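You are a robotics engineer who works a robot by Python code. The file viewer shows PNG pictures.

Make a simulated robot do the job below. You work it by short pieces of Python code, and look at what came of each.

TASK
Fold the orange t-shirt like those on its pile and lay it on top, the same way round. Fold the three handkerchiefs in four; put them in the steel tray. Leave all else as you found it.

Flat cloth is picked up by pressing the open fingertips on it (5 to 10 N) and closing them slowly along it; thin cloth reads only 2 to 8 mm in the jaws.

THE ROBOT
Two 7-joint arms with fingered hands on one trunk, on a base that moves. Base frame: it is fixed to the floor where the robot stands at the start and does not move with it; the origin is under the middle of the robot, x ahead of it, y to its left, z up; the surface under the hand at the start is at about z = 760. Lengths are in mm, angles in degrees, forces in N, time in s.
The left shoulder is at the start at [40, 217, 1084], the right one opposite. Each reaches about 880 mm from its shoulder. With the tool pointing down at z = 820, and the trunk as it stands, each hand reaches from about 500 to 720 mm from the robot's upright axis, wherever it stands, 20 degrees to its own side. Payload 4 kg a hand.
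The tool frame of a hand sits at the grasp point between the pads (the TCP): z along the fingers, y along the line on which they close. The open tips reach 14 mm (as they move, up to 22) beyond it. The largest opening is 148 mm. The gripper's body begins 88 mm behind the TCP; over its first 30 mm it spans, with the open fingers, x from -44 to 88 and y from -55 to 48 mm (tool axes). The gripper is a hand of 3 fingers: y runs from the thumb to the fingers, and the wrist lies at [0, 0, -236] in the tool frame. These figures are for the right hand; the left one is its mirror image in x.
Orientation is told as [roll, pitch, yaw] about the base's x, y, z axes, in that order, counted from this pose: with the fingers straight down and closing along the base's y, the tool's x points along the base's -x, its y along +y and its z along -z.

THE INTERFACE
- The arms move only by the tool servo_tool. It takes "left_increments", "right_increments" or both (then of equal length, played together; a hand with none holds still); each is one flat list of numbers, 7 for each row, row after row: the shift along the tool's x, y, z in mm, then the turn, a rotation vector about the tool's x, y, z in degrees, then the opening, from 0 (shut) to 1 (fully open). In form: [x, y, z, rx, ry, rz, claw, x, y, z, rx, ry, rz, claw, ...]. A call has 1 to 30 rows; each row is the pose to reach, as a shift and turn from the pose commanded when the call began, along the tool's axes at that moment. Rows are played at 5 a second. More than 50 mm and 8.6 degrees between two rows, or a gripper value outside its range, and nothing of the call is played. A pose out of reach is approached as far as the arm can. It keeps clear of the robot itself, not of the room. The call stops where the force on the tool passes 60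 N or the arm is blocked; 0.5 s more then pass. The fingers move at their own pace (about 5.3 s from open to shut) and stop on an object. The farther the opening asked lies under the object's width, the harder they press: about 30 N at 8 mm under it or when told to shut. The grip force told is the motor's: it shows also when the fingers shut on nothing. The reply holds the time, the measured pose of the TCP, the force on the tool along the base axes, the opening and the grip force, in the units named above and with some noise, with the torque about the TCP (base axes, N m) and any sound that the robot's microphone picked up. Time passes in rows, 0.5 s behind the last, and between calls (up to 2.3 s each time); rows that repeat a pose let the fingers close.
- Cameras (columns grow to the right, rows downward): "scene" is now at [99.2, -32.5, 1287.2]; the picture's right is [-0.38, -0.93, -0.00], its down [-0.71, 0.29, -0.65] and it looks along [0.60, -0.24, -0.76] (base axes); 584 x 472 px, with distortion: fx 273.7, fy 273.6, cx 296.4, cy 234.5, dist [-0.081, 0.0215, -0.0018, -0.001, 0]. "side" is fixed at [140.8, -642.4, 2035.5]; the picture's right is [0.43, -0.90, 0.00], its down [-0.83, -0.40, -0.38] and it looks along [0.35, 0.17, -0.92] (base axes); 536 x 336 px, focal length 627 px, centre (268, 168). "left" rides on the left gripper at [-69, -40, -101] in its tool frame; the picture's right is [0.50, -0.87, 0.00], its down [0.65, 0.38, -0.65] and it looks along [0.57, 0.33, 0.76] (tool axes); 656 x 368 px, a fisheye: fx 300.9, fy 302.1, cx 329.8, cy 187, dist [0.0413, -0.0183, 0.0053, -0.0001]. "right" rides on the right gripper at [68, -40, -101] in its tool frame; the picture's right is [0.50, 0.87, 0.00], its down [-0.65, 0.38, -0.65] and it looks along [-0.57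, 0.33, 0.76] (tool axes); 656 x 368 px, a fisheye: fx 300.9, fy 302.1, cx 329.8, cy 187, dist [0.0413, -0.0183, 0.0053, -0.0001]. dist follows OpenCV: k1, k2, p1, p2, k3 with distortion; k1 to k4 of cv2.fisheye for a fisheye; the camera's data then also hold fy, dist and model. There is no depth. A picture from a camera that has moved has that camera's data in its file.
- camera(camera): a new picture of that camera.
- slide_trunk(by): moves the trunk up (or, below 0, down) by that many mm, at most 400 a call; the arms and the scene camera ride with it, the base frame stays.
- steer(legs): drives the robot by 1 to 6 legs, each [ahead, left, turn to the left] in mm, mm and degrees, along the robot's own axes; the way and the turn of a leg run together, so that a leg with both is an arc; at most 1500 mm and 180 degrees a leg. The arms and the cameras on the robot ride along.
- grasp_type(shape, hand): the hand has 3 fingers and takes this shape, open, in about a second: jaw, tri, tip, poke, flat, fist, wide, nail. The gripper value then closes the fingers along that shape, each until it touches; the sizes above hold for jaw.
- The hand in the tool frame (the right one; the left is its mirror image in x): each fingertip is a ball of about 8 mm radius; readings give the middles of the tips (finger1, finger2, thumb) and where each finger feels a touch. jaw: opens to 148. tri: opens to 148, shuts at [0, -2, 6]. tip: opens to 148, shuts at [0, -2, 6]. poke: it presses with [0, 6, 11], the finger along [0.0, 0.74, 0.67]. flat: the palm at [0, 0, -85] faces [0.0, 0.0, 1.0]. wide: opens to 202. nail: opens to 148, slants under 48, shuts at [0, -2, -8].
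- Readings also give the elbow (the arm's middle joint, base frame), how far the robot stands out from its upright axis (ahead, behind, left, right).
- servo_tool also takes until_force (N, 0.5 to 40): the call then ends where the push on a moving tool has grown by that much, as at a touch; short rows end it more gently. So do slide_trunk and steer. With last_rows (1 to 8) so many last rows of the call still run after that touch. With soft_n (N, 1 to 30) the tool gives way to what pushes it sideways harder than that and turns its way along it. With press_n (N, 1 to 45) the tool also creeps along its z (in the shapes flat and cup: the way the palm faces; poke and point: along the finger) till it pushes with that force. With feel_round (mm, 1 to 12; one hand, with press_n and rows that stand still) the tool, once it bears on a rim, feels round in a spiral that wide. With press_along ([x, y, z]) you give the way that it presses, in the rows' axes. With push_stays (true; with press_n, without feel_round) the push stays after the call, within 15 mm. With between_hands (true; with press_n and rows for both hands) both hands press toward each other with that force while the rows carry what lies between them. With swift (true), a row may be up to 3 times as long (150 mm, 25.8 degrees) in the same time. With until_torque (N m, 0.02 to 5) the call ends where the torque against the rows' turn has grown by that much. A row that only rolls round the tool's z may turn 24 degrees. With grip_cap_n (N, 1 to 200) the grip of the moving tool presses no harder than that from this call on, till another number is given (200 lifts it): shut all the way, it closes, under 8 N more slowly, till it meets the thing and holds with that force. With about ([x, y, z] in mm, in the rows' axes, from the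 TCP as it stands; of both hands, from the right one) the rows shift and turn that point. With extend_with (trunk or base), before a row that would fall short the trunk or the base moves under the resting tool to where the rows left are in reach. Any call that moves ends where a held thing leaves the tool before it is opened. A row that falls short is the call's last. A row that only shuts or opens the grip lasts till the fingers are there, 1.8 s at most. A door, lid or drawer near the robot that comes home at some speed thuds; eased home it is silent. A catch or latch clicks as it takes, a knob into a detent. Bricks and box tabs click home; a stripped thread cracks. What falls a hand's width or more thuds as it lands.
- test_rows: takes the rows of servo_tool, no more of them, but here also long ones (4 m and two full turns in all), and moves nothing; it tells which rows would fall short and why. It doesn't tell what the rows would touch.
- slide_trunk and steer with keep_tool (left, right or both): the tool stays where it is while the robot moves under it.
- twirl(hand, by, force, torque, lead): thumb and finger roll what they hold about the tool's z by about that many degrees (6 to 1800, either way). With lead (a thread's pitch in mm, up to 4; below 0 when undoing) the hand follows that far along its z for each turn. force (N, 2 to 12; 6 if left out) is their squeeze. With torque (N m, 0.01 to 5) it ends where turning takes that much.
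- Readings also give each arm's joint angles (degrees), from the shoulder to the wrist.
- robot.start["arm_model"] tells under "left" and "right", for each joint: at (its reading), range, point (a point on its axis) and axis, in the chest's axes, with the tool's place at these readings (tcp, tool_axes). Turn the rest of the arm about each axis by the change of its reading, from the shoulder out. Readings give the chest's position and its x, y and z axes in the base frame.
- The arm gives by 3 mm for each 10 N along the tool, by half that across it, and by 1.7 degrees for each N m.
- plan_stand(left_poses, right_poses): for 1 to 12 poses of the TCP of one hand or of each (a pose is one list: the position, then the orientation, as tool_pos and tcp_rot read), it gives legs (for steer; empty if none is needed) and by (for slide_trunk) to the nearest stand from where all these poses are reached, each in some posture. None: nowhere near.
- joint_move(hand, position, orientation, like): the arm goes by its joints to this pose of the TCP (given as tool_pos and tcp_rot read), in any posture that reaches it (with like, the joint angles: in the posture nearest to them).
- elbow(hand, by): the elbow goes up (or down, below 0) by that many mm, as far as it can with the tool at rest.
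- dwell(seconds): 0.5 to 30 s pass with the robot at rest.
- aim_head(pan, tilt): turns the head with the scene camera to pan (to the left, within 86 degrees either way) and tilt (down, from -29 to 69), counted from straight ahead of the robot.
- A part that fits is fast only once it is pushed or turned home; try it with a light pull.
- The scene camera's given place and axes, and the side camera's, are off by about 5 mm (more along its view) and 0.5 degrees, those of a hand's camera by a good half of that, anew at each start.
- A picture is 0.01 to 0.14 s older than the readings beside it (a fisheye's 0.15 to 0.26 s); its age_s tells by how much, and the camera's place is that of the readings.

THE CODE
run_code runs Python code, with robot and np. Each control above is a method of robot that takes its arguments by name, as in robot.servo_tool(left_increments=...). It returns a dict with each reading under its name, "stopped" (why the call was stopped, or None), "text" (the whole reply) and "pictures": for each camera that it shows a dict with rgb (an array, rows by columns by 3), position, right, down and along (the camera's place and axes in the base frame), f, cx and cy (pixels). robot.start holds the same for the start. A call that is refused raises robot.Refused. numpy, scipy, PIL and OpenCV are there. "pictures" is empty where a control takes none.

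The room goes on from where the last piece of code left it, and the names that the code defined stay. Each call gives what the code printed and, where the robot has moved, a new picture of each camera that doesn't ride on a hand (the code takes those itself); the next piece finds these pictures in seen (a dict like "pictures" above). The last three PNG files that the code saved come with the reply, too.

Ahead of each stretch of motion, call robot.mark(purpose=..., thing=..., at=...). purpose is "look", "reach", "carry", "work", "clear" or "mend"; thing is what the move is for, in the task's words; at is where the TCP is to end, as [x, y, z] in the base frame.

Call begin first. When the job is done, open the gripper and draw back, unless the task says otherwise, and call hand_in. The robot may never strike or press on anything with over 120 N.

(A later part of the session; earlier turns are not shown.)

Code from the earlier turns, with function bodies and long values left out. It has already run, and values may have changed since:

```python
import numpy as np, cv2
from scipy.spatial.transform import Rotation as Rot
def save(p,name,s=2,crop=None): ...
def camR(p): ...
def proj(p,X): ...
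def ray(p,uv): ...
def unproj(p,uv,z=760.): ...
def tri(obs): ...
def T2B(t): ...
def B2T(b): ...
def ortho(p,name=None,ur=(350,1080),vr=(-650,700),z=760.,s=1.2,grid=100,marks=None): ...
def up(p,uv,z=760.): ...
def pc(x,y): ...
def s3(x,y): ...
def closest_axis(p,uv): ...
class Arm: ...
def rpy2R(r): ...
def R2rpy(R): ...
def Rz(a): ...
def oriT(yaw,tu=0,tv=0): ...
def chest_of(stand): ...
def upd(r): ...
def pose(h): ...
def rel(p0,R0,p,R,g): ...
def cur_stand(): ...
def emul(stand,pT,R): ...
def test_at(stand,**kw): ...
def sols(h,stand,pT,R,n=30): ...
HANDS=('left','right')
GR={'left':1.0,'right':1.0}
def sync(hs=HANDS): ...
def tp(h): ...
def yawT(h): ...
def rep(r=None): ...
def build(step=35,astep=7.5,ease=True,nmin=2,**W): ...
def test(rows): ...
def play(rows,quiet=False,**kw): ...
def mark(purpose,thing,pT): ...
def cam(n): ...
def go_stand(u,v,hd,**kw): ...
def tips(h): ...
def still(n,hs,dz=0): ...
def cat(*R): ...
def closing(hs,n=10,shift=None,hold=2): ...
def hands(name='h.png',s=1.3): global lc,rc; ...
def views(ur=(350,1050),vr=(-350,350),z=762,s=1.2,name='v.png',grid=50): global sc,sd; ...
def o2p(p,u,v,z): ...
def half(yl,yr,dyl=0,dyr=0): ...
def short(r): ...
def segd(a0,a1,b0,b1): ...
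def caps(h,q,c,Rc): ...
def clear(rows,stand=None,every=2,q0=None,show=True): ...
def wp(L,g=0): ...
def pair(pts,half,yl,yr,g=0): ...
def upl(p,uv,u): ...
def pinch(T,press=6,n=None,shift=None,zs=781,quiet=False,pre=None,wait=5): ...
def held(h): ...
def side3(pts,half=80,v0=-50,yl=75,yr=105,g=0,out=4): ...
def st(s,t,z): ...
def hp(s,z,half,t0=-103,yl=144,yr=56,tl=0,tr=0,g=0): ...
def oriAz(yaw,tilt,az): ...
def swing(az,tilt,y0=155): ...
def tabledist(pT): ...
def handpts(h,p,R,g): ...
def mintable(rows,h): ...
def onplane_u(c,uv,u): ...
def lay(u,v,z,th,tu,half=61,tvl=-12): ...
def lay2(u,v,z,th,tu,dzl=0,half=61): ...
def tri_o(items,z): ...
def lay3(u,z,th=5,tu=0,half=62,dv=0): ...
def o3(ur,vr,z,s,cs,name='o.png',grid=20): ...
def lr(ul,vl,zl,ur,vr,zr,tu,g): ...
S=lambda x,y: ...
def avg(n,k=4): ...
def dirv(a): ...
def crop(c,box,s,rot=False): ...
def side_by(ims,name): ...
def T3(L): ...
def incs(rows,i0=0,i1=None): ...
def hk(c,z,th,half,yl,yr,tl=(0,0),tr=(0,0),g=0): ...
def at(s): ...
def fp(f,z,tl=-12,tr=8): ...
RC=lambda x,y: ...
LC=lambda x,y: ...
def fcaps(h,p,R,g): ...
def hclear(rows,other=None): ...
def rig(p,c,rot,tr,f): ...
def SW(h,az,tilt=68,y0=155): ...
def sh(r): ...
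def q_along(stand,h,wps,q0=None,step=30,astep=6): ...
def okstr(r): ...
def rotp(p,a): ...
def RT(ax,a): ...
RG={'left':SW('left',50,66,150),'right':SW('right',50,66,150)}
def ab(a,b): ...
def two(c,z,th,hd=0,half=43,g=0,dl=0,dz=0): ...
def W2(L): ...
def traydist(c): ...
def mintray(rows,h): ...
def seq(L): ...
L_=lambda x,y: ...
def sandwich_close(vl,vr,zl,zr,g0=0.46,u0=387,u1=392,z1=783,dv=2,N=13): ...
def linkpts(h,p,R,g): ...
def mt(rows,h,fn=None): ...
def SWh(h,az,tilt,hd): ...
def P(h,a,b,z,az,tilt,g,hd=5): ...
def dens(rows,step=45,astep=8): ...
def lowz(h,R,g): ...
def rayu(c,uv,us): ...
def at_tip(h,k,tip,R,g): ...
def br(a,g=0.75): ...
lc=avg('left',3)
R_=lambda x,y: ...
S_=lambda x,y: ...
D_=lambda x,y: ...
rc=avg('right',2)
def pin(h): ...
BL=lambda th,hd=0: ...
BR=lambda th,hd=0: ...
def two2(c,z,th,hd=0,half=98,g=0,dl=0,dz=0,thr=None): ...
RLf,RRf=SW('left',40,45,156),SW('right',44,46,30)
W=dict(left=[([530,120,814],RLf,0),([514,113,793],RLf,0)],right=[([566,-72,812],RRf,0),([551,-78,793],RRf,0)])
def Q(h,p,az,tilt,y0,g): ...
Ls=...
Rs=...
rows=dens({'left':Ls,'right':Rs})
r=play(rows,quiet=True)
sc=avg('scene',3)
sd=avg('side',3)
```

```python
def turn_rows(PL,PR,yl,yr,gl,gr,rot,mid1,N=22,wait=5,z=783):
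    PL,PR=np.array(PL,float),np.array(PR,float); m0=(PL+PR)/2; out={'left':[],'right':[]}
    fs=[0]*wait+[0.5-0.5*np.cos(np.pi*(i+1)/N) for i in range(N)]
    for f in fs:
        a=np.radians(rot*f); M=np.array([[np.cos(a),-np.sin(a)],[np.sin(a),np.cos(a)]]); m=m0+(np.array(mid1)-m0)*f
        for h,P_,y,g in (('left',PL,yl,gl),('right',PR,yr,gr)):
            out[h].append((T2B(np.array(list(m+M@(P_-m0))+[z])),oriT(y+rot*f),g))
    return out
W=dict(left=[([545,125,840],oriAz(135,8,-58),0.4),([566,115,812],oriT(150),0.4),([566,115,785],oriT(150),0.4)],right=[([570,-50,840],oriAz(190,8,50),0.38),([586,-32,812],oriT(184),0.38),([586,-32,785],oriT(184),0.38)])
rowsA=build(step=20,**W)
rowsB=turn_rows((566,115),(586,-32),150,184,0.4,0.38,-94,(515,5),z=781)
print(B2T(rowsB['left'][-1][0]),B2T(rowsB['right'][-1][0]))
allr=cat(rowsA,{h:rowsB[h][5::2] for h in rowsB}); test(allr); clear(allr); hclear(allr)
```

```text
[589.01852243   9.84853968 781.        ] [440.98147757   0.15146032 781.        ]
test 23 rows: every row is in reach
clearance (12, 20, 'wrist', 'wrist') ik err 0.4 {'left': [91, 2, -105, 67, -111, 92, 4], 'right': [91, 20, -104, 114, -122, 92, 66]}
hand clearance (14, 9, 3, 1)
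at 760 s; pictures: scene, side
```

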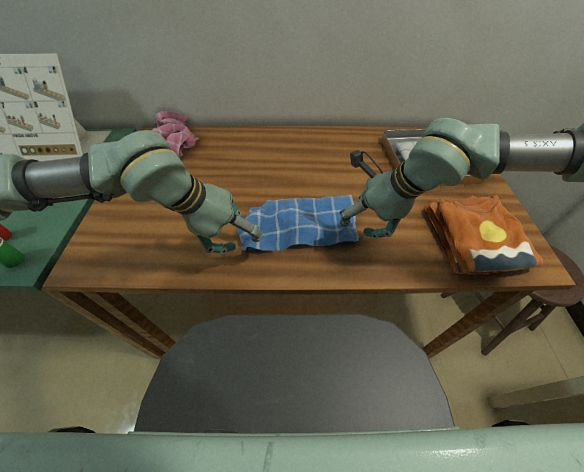

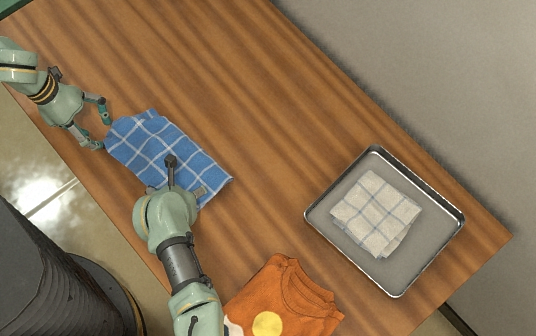

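```python
mark('reach','blue handkerchief',[566,115,780])
r=play(rowsA,quiet=True)
mark('work','blue handkerchief',[589,10,777])
r=play(rowsB,press_n=3,quiet=True); rep(r); sync()
sc=avg('scene',2); sd=avg('side',2); hands('h.png',1.4)
o3((330,680),(-110,120),768,2.0,[sd,sc,lc,rc],'o.png',20)
```

```text
| left joints allow a turn about the tool's z of: [170.0, -190.0]
  | right joints allow a turn about the tool's z of: [140.0, -250.0]
L T [590.4  10.2 776.3] yaw 55.8 zT [-0.  0. -1.] F [0.1 2.  2.8] w 40.6 gf 0.8 q [91, 2, -105, 68, -111, 92, 4]
R T [441.9  -1.  775.9] yaw 89.9 zT [-0.01  0.   -1.  ] F [ 1.4 -2.   4.2] w 56.0 gf 0.0 q [90, 20, -102, 114, -124, 94, 66]
t 768.9 stand [  37.9   42.1    0.3 1077.6]
at 769 s; pictures: scene, side, h.png, o.png
```

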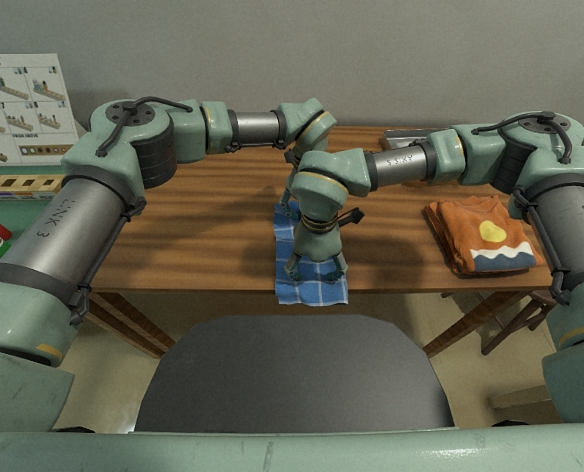

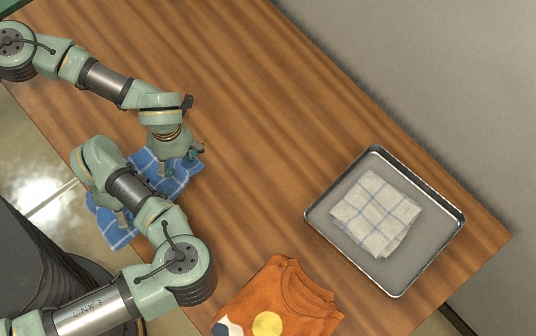

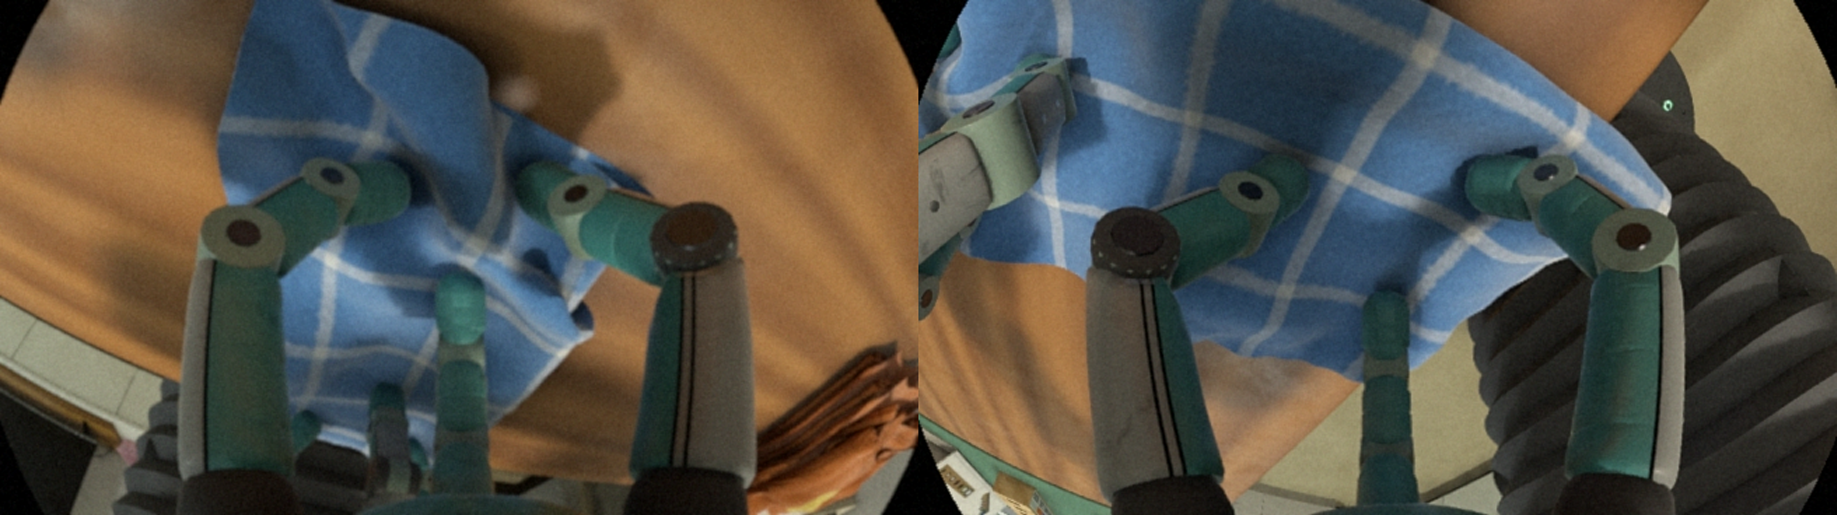

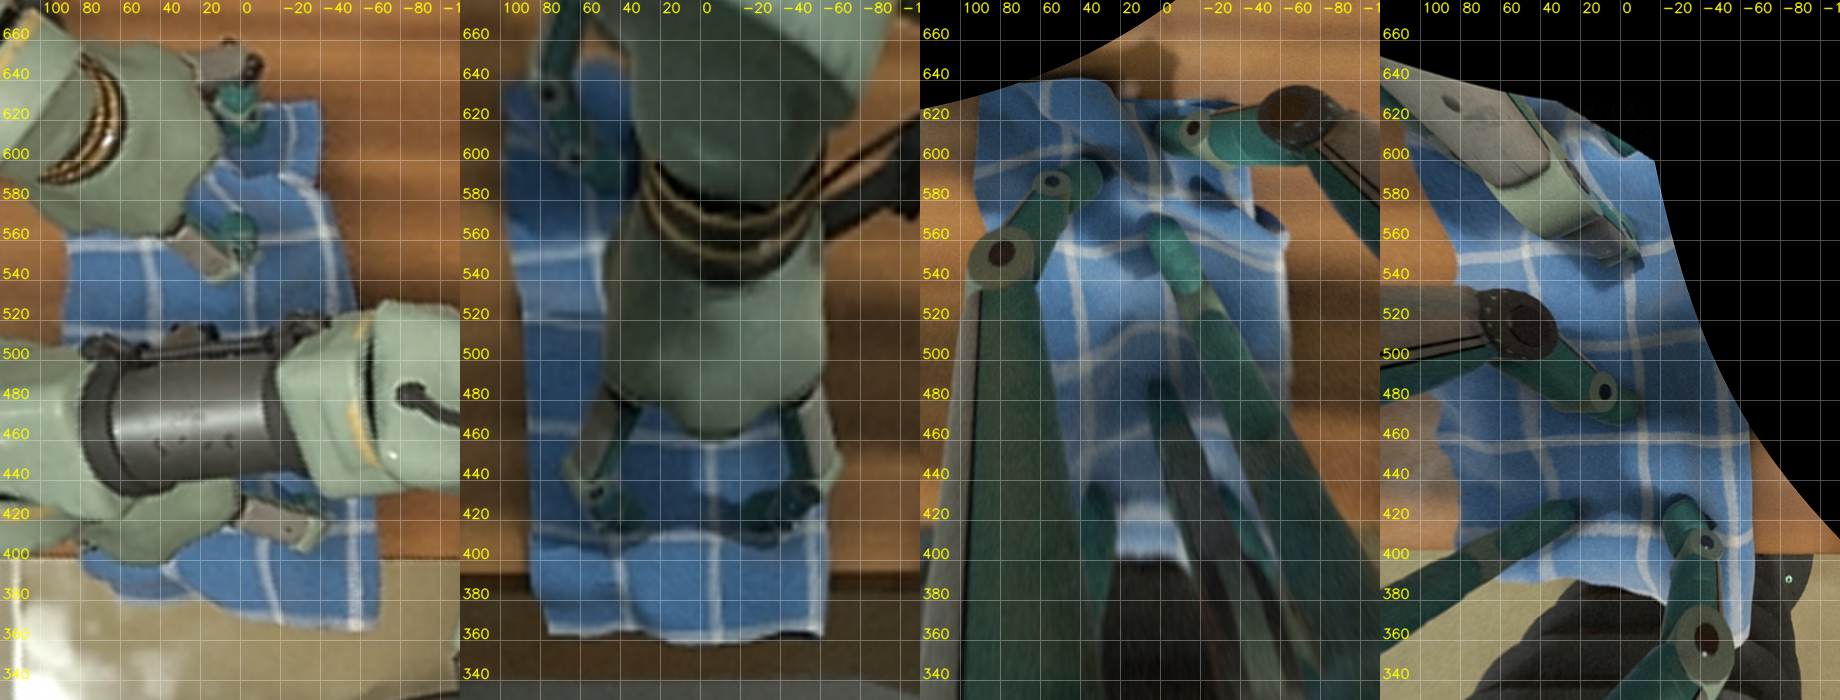

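```python
W=dict(left=[([592,12,806],oriT(56),0.36),([570,75,858],oriAz(75,22,-70),0.44),([465,128,865],SW('left',62,48,150),0.46)],
       right=[([442,-3,806],oriT(90),0.4),([450,-62,852],oriAz(88,22,70),0.44),([465,-112,865],SW('right',62,48,150),0.46)])
rows=build(**W); test(rows); clear(rows); hclear(rows)
mark('clear','blue handkerchief',[465,128,865])
r=play(rows,quiet=True)
mark('reach','blue handkerchief',[317,94,865])
r=go_stand(-110,8,0); rep(r)
rc=avg('right',3); lc=avg('left',3); sc=avg('scene',3); sd=avg('side',3)
side_by([br(crop(rc,(170,0,420,150),3.6)),br(crop(lc,(240,0,490,150),3.6))],'c1.png')
o3((320,690),(-110,130),768,2.4,[sd,sc],'o.png',20)
```

```text
test 11 rows: every row is in reach
clearance (13, 0, 'wrist', 'wrist') ik err 0.3 {'left': [70, 57, -78, 136, -131, 57, 66], 'right': [73, 69, -82, 133, -115, 47, 51]}
hand clearance (13, 2, 3, 1)
L T [315.4  91.7 862.6] yaw 96.7 zT [ 0.35 -0.66 -0.67] F [ 0.2 -0.7 -0.5] w 68.0 gf 0.2 q [68, 57, -76, 137, -133, 58, 66]
R T [ 315.3 -148.5  863.2] yaw 82.7 zT [ 0.36  0.65 -0.67] F [-1.1 -2.5 -4.4] w 67.3 gf 0.0 q [72, 68, -81, 134, -116, 48, 52]
t 774.0 stand [-109.8    6.2   -0.4 1077.5]
L T [315.4  91.7 862.6] yaw 96.7 zT [ 0.35 -0.66 -0.67] F [ 0.2 -0.7 -0.5] w 68.0 gf 0.2 q [68, 57, -76, 137, -133, 58, 66]
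R T [ 315.3 -148.5  863.2] yaw 82.7 zT [ 0.36  0.65 -0.67] F [-1.1 -2.5 -4.4] w 67.3 gf 0.0 q [72, 68, -81, 134, -116, 48, 52]
t 774.0 stand [-109.8    6.2   -0.4 1077.5]
at 774 s; pictures: scene, side, c1.png, o.png
```

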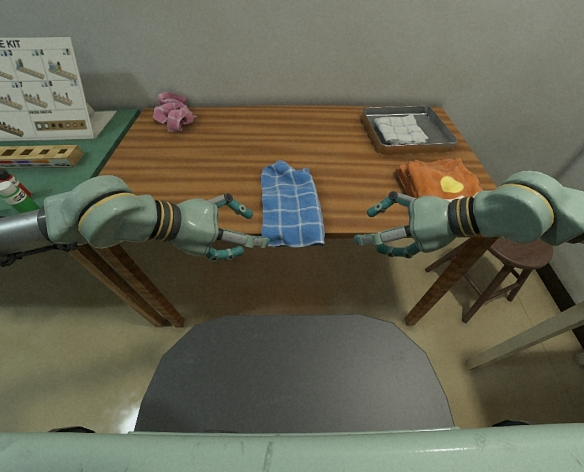

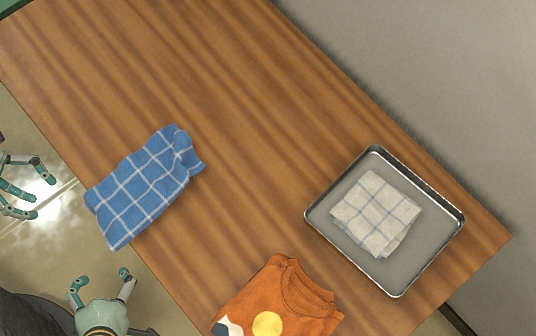

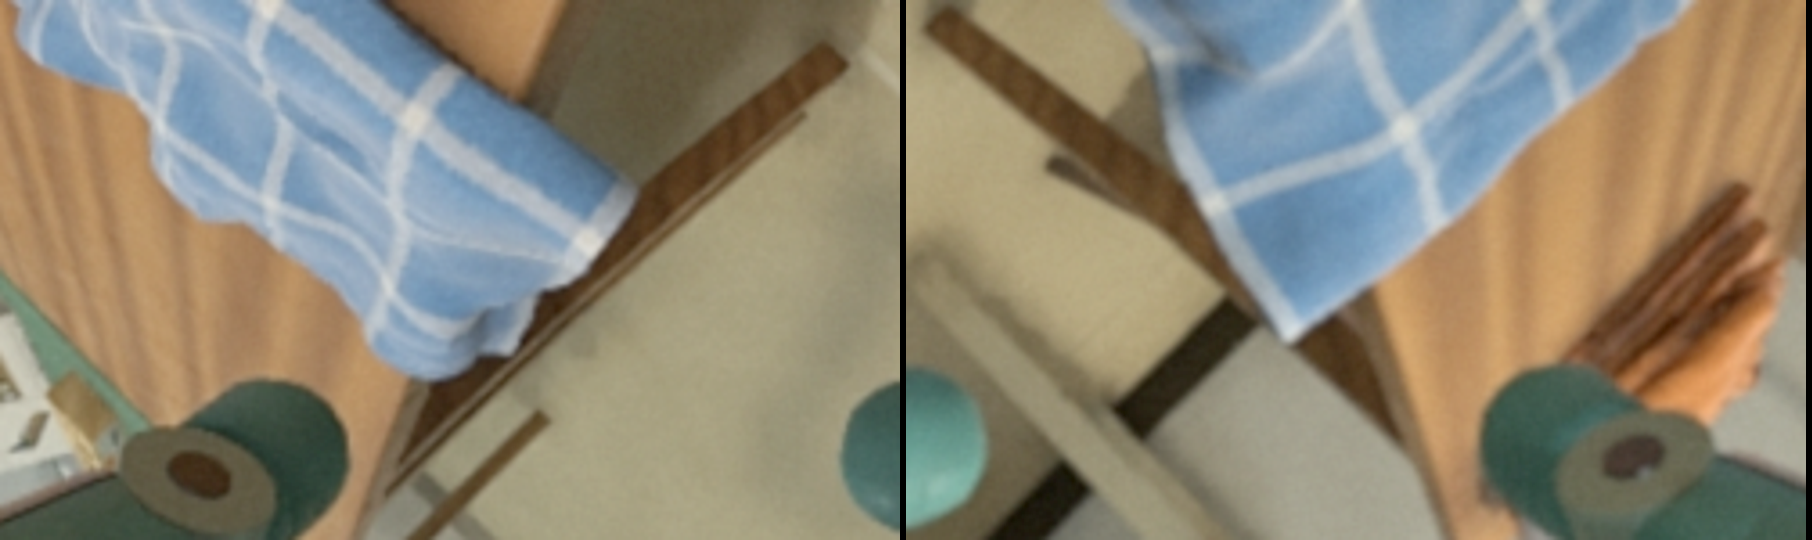

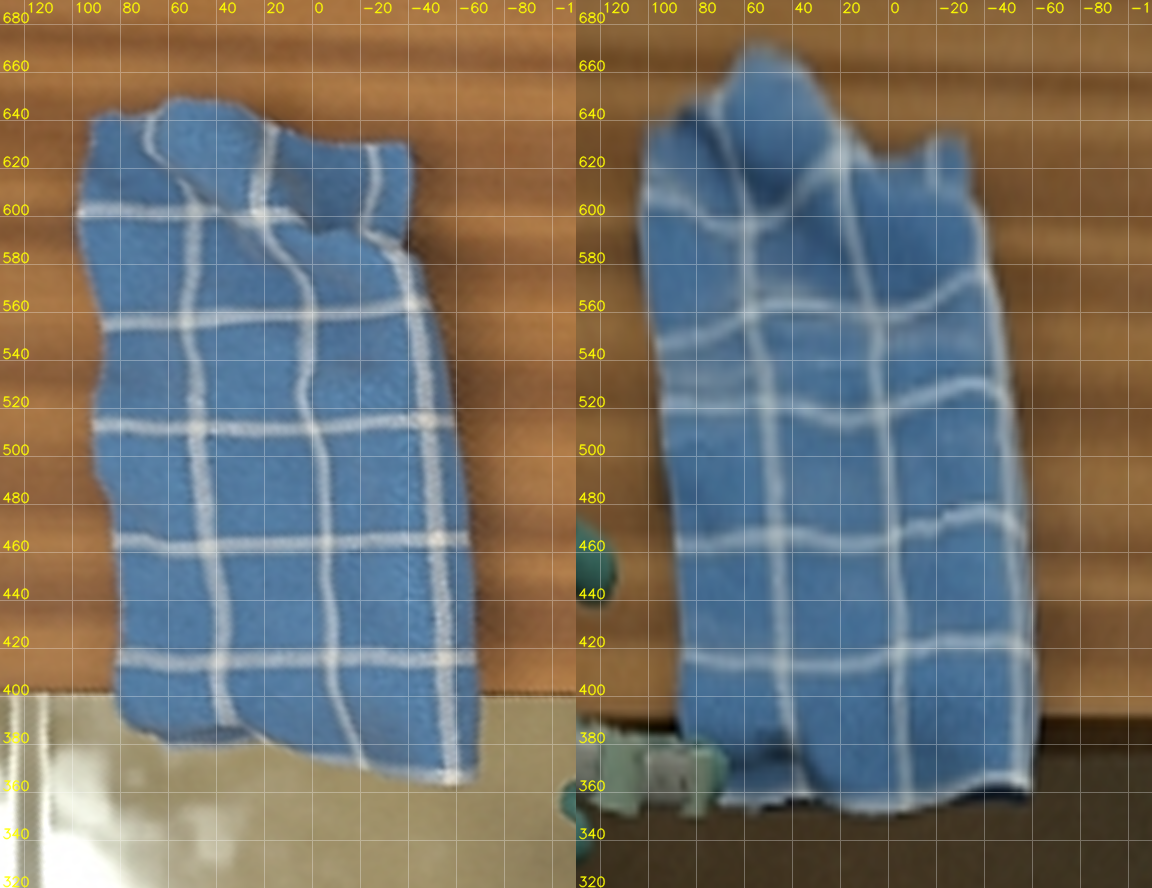

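```python
import inspect
sync(); rep()
sc=avg('scene'); sd=avg('side'); lc=avg('left',2); rc=avg('right',2)
save(np.hstack([lc['rgb'],rc['rgb']]),'h.png',1.4)
save(sc['rgb'],'s.png',2)
o3((320,700),(-180,220),762,1.9,[sc,sd],'o.png',20)
print(cur_stand(), GR, {h:tp(h) for h in HANDS})
print({h:RG[h].round(2).tolist() for h in RG})
```

```text
L T [315.4  91.7 862.6] yaw 96.7 zT [ 0.35 -0.66 -0.67] F [ 0.2 -0.7 -0.5] w 68.0 gf 0.2 q [68, 57, -76, 137, -133, 58, 66]
R T [ 315.3 -148.5  863.2] yaw 82.7 zT [ 0.36  0.65 -0.67] F [-1.1 -2.5 -4.4] w 67.3 gf 0.0 q [72, 68, -81, 134, -116, 48, 52]
t 774.0 stand [-109.8    6.2   -0.4 1077.5]
(np.float64(-109.7524957848777), np.float64(6.177351292455691), np.float64(-0.3999999999999986), 1077.5) {'left': 0.46, 'right': 0.46} {'left': array([315.35407019,  91.72317272, 862.6       ]), 'right': array([ 315.31679767, -148.48184099,  863.2       ])}
{'left': [[-0.38, -0.89, 0.26], [-0.48, -0.05, -0.88], [0.79, -0.46, -0.41]], 'right': [[-0.09, -0.57, 0.82], [-0.6, 0.69, 0.41], [-0.79, -0.46, -0.41]]}
at 774 s; pictures: h.png, s.png, o.png
```

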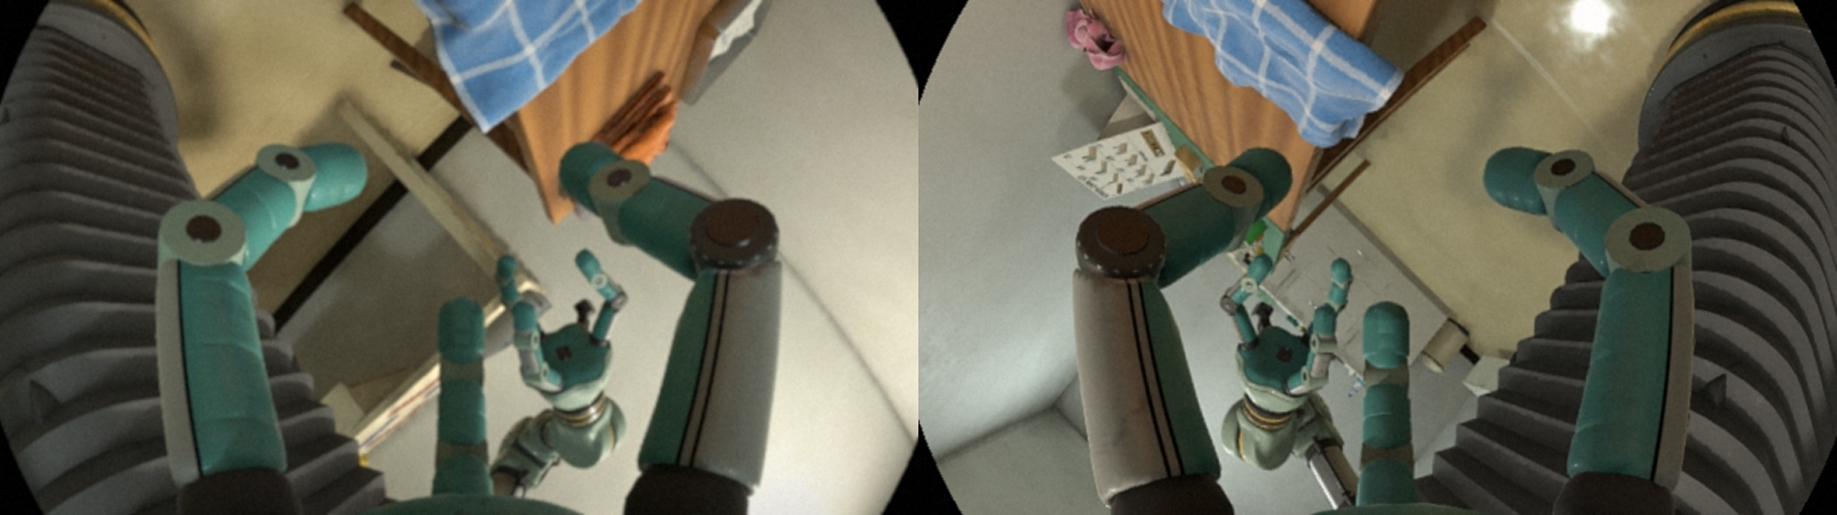

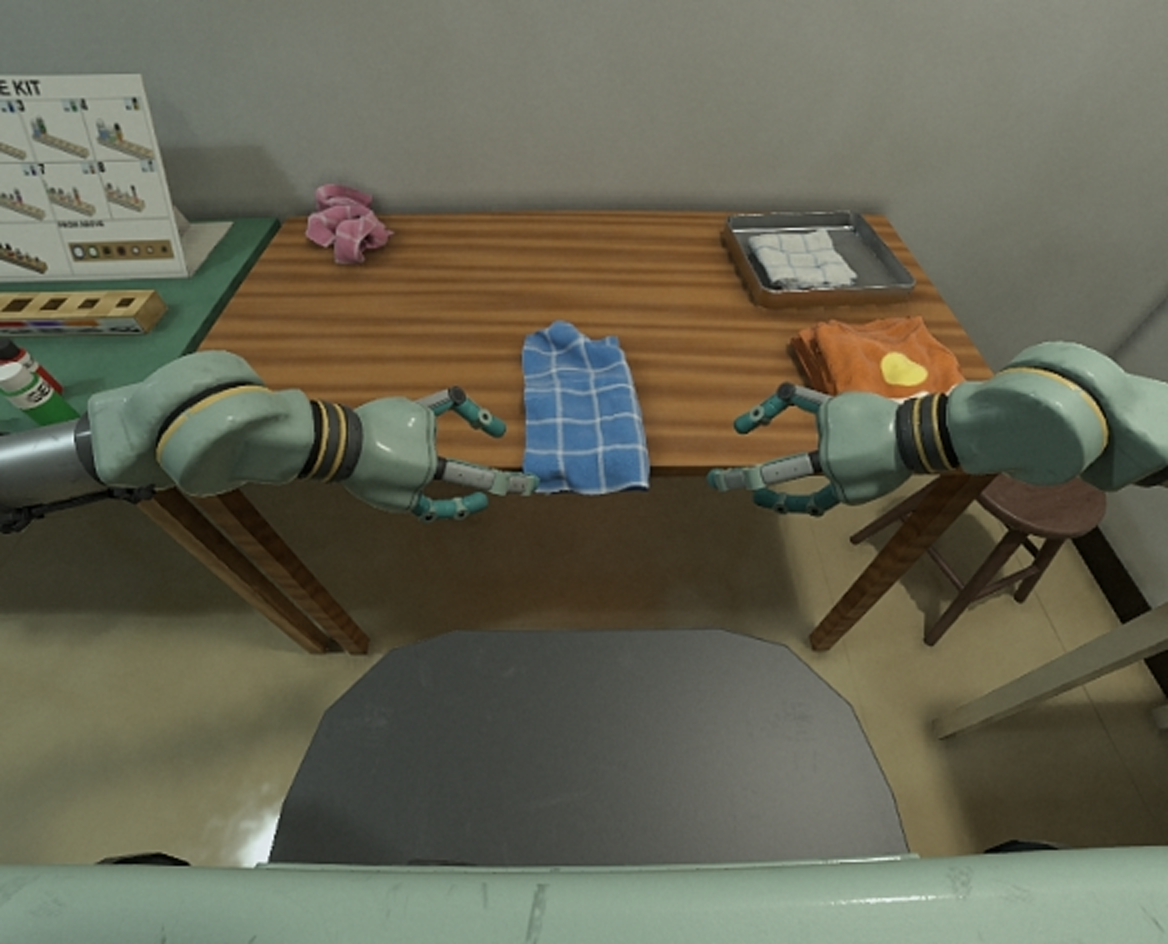

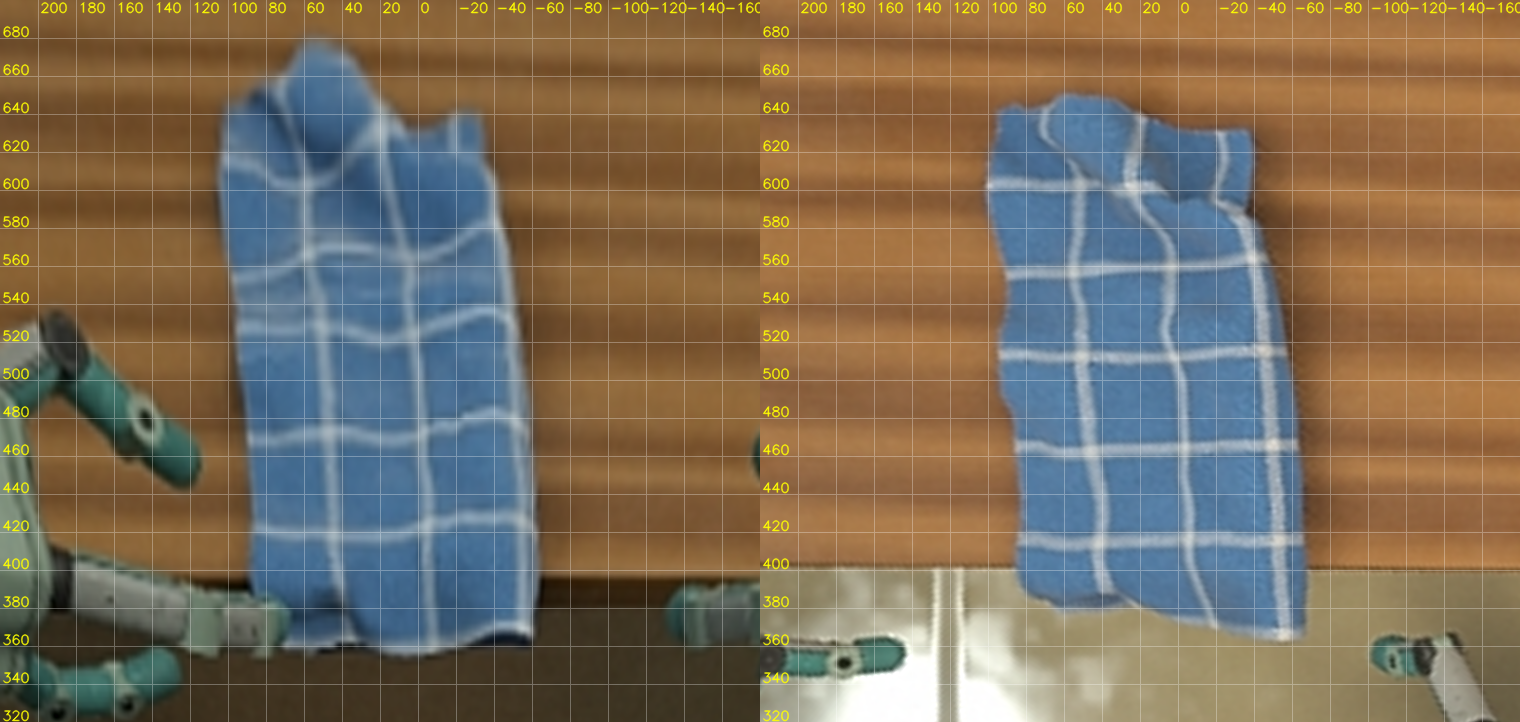

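```python
for h,s in (('left',1),('right',-1)):
    for p,az,t in (((334,52*s,802),56,60),((358,32*s,773),51,66),((387,45*s,771),50,66)):
        L=linkpts(h,T2B(np.array(p,float)),SW(h,az,t,150),0.46)
        print(h,p,{k:(np.round(c).astype(int).tolist(),r) for k,(c,r) in L.items() if k in ('t0','t1','t2','t3','th')} )
print(list(L.keys()))
side_by([br(crop(lc,(270,0,480,130),4)),br(crop(rc,(160,0,380,130),4))],'z.png')
```

```text
left (334, 52, 802) {'t0': ([373, 59, 817], 8), 't1': ([325, 65, 763], 8), 't2': ([313, 19, 817], 8)}
left (358, 32, 773) {'t0': ([395, 44, 790], 8), 't1': ([351, 41, 732], 8), 't2': ([339, -2, 790], 8)}
left (387, 45, 771) {'t0': ([424, 58, 788], 8), 't1': ([380, 54, 730], 8), 't2': ([368, 11, 788], 8)}
right (334, -52, 802) {'t0': ([373, -59, 817], 8), 't1': ([325, -65, 763], 8), 't2': ([313, -19, 817], 8)}
right (358, -32, 773) {'t0': ([395, -44, 790], 8), 't1': ([351, -41, 732], 8), 't2': ([339, 2, 790], 8)}
right (387, -45, 771) {'t0': ([424, -58, 788], 8), 't1': ([380, -54, 730], 8), 't2': ([368, -11, 788], 8)}
['t0', 'd0', 'k0', 'p0', 'q0', 't1', 'd1', 'k1', 'p1', 'q1', 't2', 'd2', 'k2', 'p2', 'q2', 'cam', 'body']
at 774 s; pictures: z.png
```

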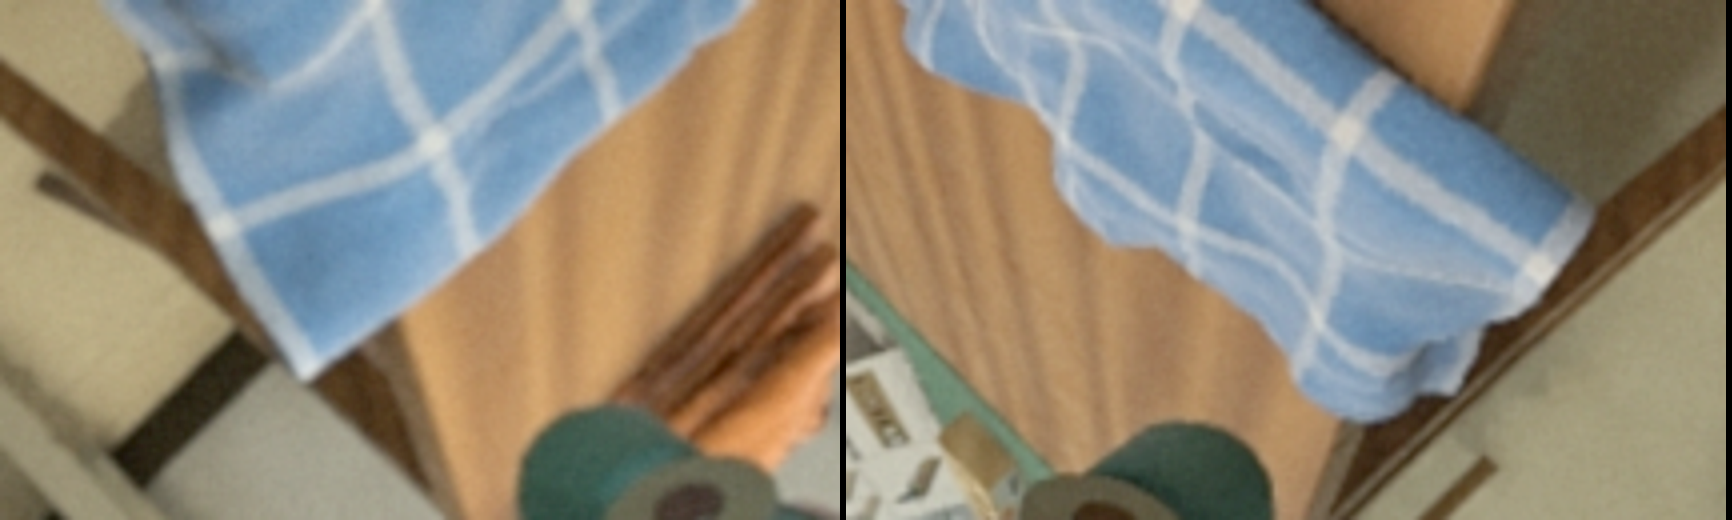

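```python
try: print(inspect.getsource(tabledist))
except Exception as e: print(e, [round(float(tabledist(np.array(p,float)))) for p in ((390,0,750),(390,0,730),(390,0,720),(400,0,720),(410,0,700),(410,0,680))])
RL,RR=SW('left',50,66,150),SW('right',50,66,150)
print(np.degrees(Rot.from_matrix(RL.T@RG['left']).magnitude()),np.degrees(Rot.from_matrix(RR.T@RG['right']).magnitude()))
gl=0.55
pB=at_tip('left','t1',(350,44,724),SW('left',51,66,150),gl); pC=at_tip('left','t1',(388,52,722),RL,gl)
print(pB,pC)
rows=build(step=22,left=[([334,52,802],SW('left',56,60,150),0.52),(list(pB),SW('left',51,66,150),gl)],right=[([332,-62,802],SW('right',56,60,150),0.46),([352,-44,773],SW('right',51,66,150),0.46)])
print(len(rows['left'])); print(okstr(test(rows))); hclear(rows); print(mt(rows,'left',tabledist)); print(mt(rows,'right',tabledist))
for k,(c,r) in linkpts('left',T2B(pC),RL,gl).items(): print(k,np.round(c),r,round(tabledist(c)-r))
```

```text
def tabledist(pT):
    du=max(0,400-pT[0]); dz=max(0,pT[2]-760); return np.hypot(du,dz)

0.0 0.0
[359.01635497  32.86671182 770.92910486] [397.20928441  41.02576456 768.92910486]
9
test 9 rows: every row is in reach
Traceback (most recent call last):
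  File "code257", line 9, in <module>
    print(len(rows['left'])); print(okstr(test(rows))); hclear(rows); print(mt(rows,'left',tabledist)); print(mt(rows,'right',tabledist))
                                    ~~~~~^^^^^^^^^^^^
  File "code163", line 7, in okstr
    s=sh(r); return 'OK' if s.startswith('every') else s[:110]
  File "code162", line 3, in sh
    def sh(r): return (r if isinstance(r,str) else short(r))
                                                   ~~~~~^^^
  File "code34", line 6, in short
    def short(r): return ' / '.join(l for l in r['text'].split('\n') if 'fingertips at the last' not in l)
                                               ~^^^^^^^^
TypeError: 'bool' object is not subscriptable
at 774 s; pictures: scene, side
```

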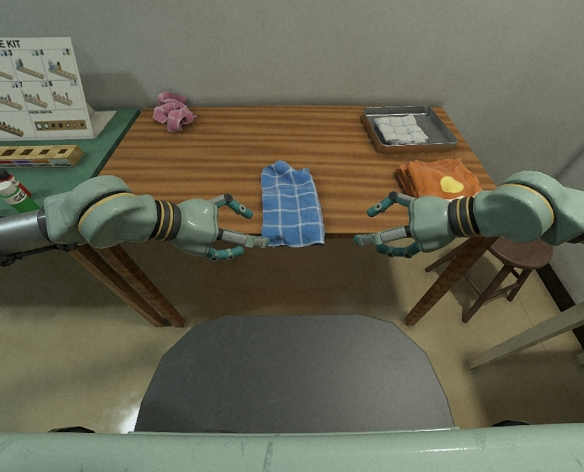

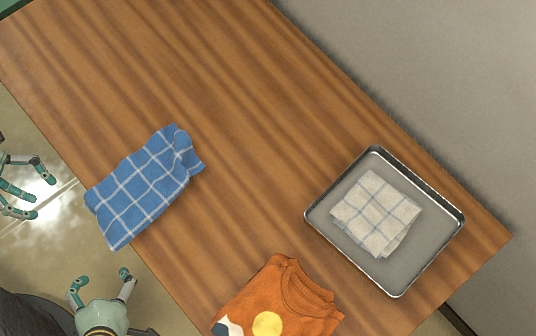

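```python
hclear(rows); print(mt(rows,'left',tabledist)); print(mt(rows,'right',tabledist))
for k,(c,r) in linkpts('left',T2B(pC),RL,gl).items(): print(k,np.round(c),r,round(tabledist(c)-r))
rows2=build(step=22,left=[([334,52,802],SW('left',56,60,150),0.52),(list(pB),SW('left',51,66,150),gl),(list(pC),RL,gl)],right=[([332,-62,802],SW('right',56,60,150),0.46),([356,-46,773],SW('right',51,66,150),0.46),([387,-50,771],RR,0.46)])
hclear(rows2)
```

```text
hand clearance (-14, 8, 2, 4)
t1:107 t1:101 t1:92 t0:82 t0:69 t0:55 t0:40 t0:28 t0:23
t1:107 t1:101 t1:93 t0:82 t0:69 t0:56 t0:42 t0:29 t0:24
t0 [439.  56. 789.] 8 21
d0 [435.  74. 801.] 10 31
k0 [424. 100. 818.] 11 47
p0 [404. 108. 821.] 11 50
q0 [383. 118. 823.] 12 54
t1 [388.  52. 722.] 8 4
d1 [374.  69. 721.] 10 16
k1 [353.  94. 726.] 11 36
p1 [345. 103. 743.] 11 44
q1 [336. 114. 762.] 12 52
t2 [375.   2. 789.] 8 30
d2 [358.   9. 801.] 10 49
k2 [334.  25. 818.] 11 77
p2 [330.  46. 821.] 11 82
q2 [324.  68. 823.] 12 87
cam [379. 172. 775.] 22 4
body [336. 115. 812.] 55 28
hand clearance (-13, 7, 2, 4)
at 774 s; pictures: none, as the robot has not moved
```

```python
rows=build(step=22,left=[([332,60,802],SW('left',56,60,150),0.52),([356,47,771],SW('left',51,66,150),gl)],right=[([330,-68,802],SW('right',56,60,150),0.46),([350,-52,773],SW('right',51,66,150),0.46)])
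if hclear(rows)>2 and test(rows):
    mark('reach','blue handkerchief',[394,44,780])
    r=play(rows)
    lc=avg('left',2); rc=avg('right',2)
    save(br(np.hstack([lc['rgb'],rc['rgb']])),'h.png',1.5)
```

```text
hand clearance (7, 8, 2, 4)
test 9 rows: every row is in reach
  | left joints allow a turn about the tool's z of: [240.0, -170.0]
  | right joints allow a turn about the tool's z of: [180.0, -250.0]
L T [356.   47.6 771.2] yaw 116.0 zT [ 0.58 -0.71 -0.41] F [ 0.8 -1.6  0.1] w 80.6 gf 0.1 q [27, 43, -54, 126, -164, 44, 71]
R T [349.7 -51.9 773.5] yaw 64.2 zT [ 0.57  0.71 -0.41] F [-1.  -3.7 -4.4] w 67.3 gf 0.1 q [30, 48, -59, 127, -164, 39, 76]
t 776.3 stand [-109.7    6.1   -0.4 1077.3]
at 776 s; pictures: scene, side, h.png
```

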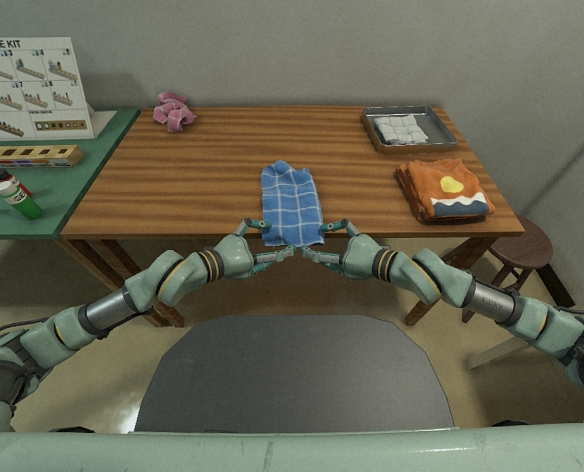

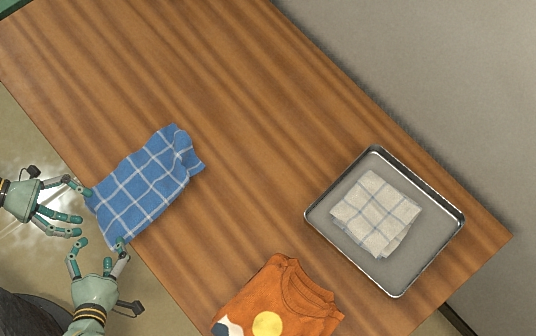

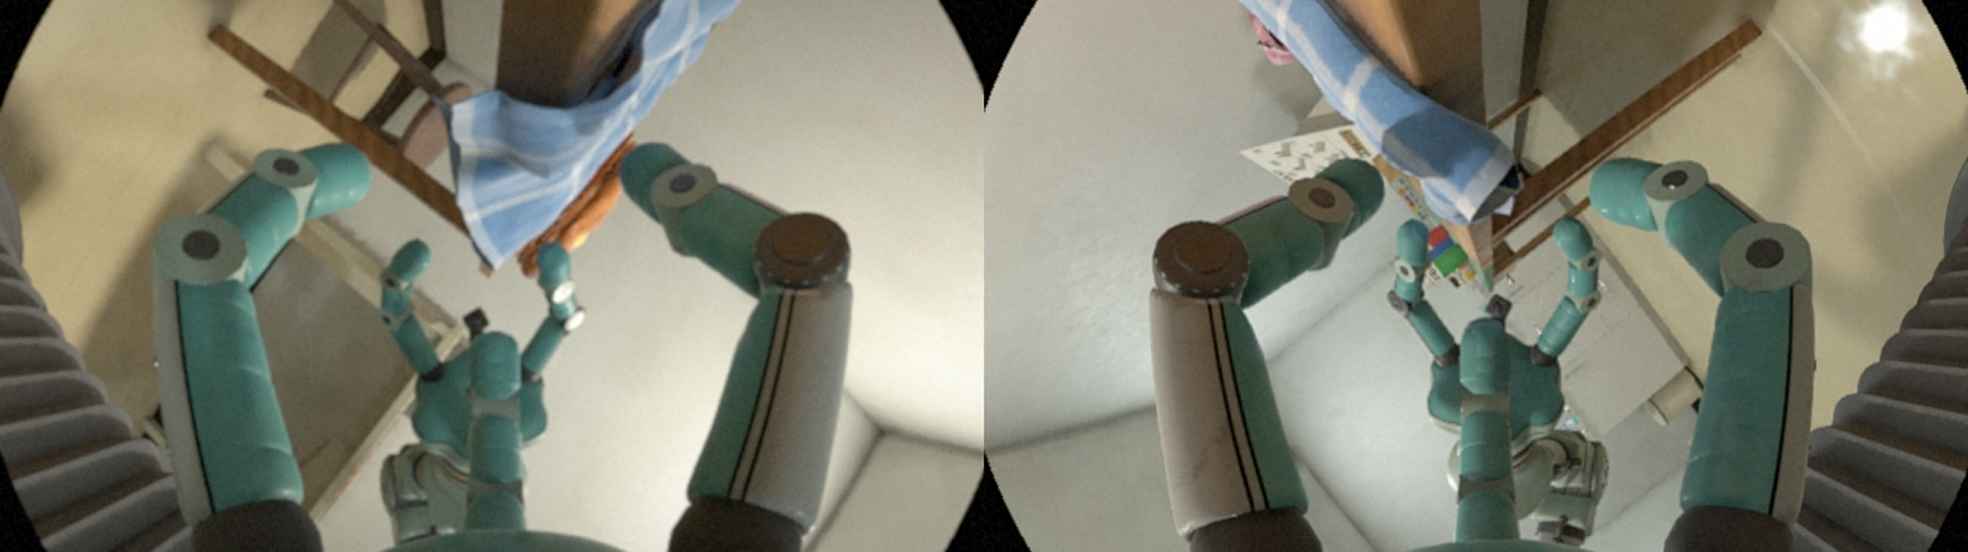

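```python
side_by([br(crop(lc,(270,0,460,190),4.5),0.65),br(crop(rc,(230,20,400,190),4.5),0.65)],'z.png')
def rayv(c,uv,vs):
    o=B2T(np.array(c['position'])); d=ray(c,uv); d=B2T(np.array(d).reshape(-1)[:3])
    return [np.round(o+d*(v-o[1])/d[1]).tolist() for v in vs]
for uv in ((302,70),(331,61),(293,62),(366,116),(330,178),(312,133)):
    print(uv,rayv(lc,uv,(82,62,40,0,-68)))
print(B2T(np.array(lc['position'])))
```

```text
(302, 70) [[373.0, 82.0, 745.0], [380.0, 62.0, 738.0], [388.0, 40.0, 731.0], [402.0, 0.0, 717.0], [426.0, -68.0, 693.0]]
(331, 61) [[382.0, 82.0, 751.0], [391.0, 62.0, 745.0], [401.0, 40.0, 739.0], [418.0, 0.0, 727.0], [449.0, -68.0, 708.0]]
(293, 62) [[374.0, 82.0, 741.0], [381.0, 62.0, 733.0], [389.0, 40.0, 724.0], [403.0, 0.0, 709.0], [427.0, -68.0, 682.0]]
(366, 116) [[373.0, 82.0, 772.0], [380.0, 62.0, 770.0], [388.0, 40.0, 769.0], [402.0, 0.0, 767.0], [426.0, -68.0, 762.0]]
(330, 178) [[350.0, 82.0, 775.0], [352.0, 62.0, 774.0], [355.0, 40.0, 774.0], [359.0, 0.0, 772.0], [366.0, -68.0, 770.0]]
(312, 133) [[358.0, 82.0, 762.0], [362.0, 62.0, 758.0], [366.0, 40.0, 754.0], [373.0, 0.0, 748.0], [386.0, -68.0, 736.0]]
[340.3621161  175.10930849 777.5       ]
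at 776 s; pictures: z.png
```

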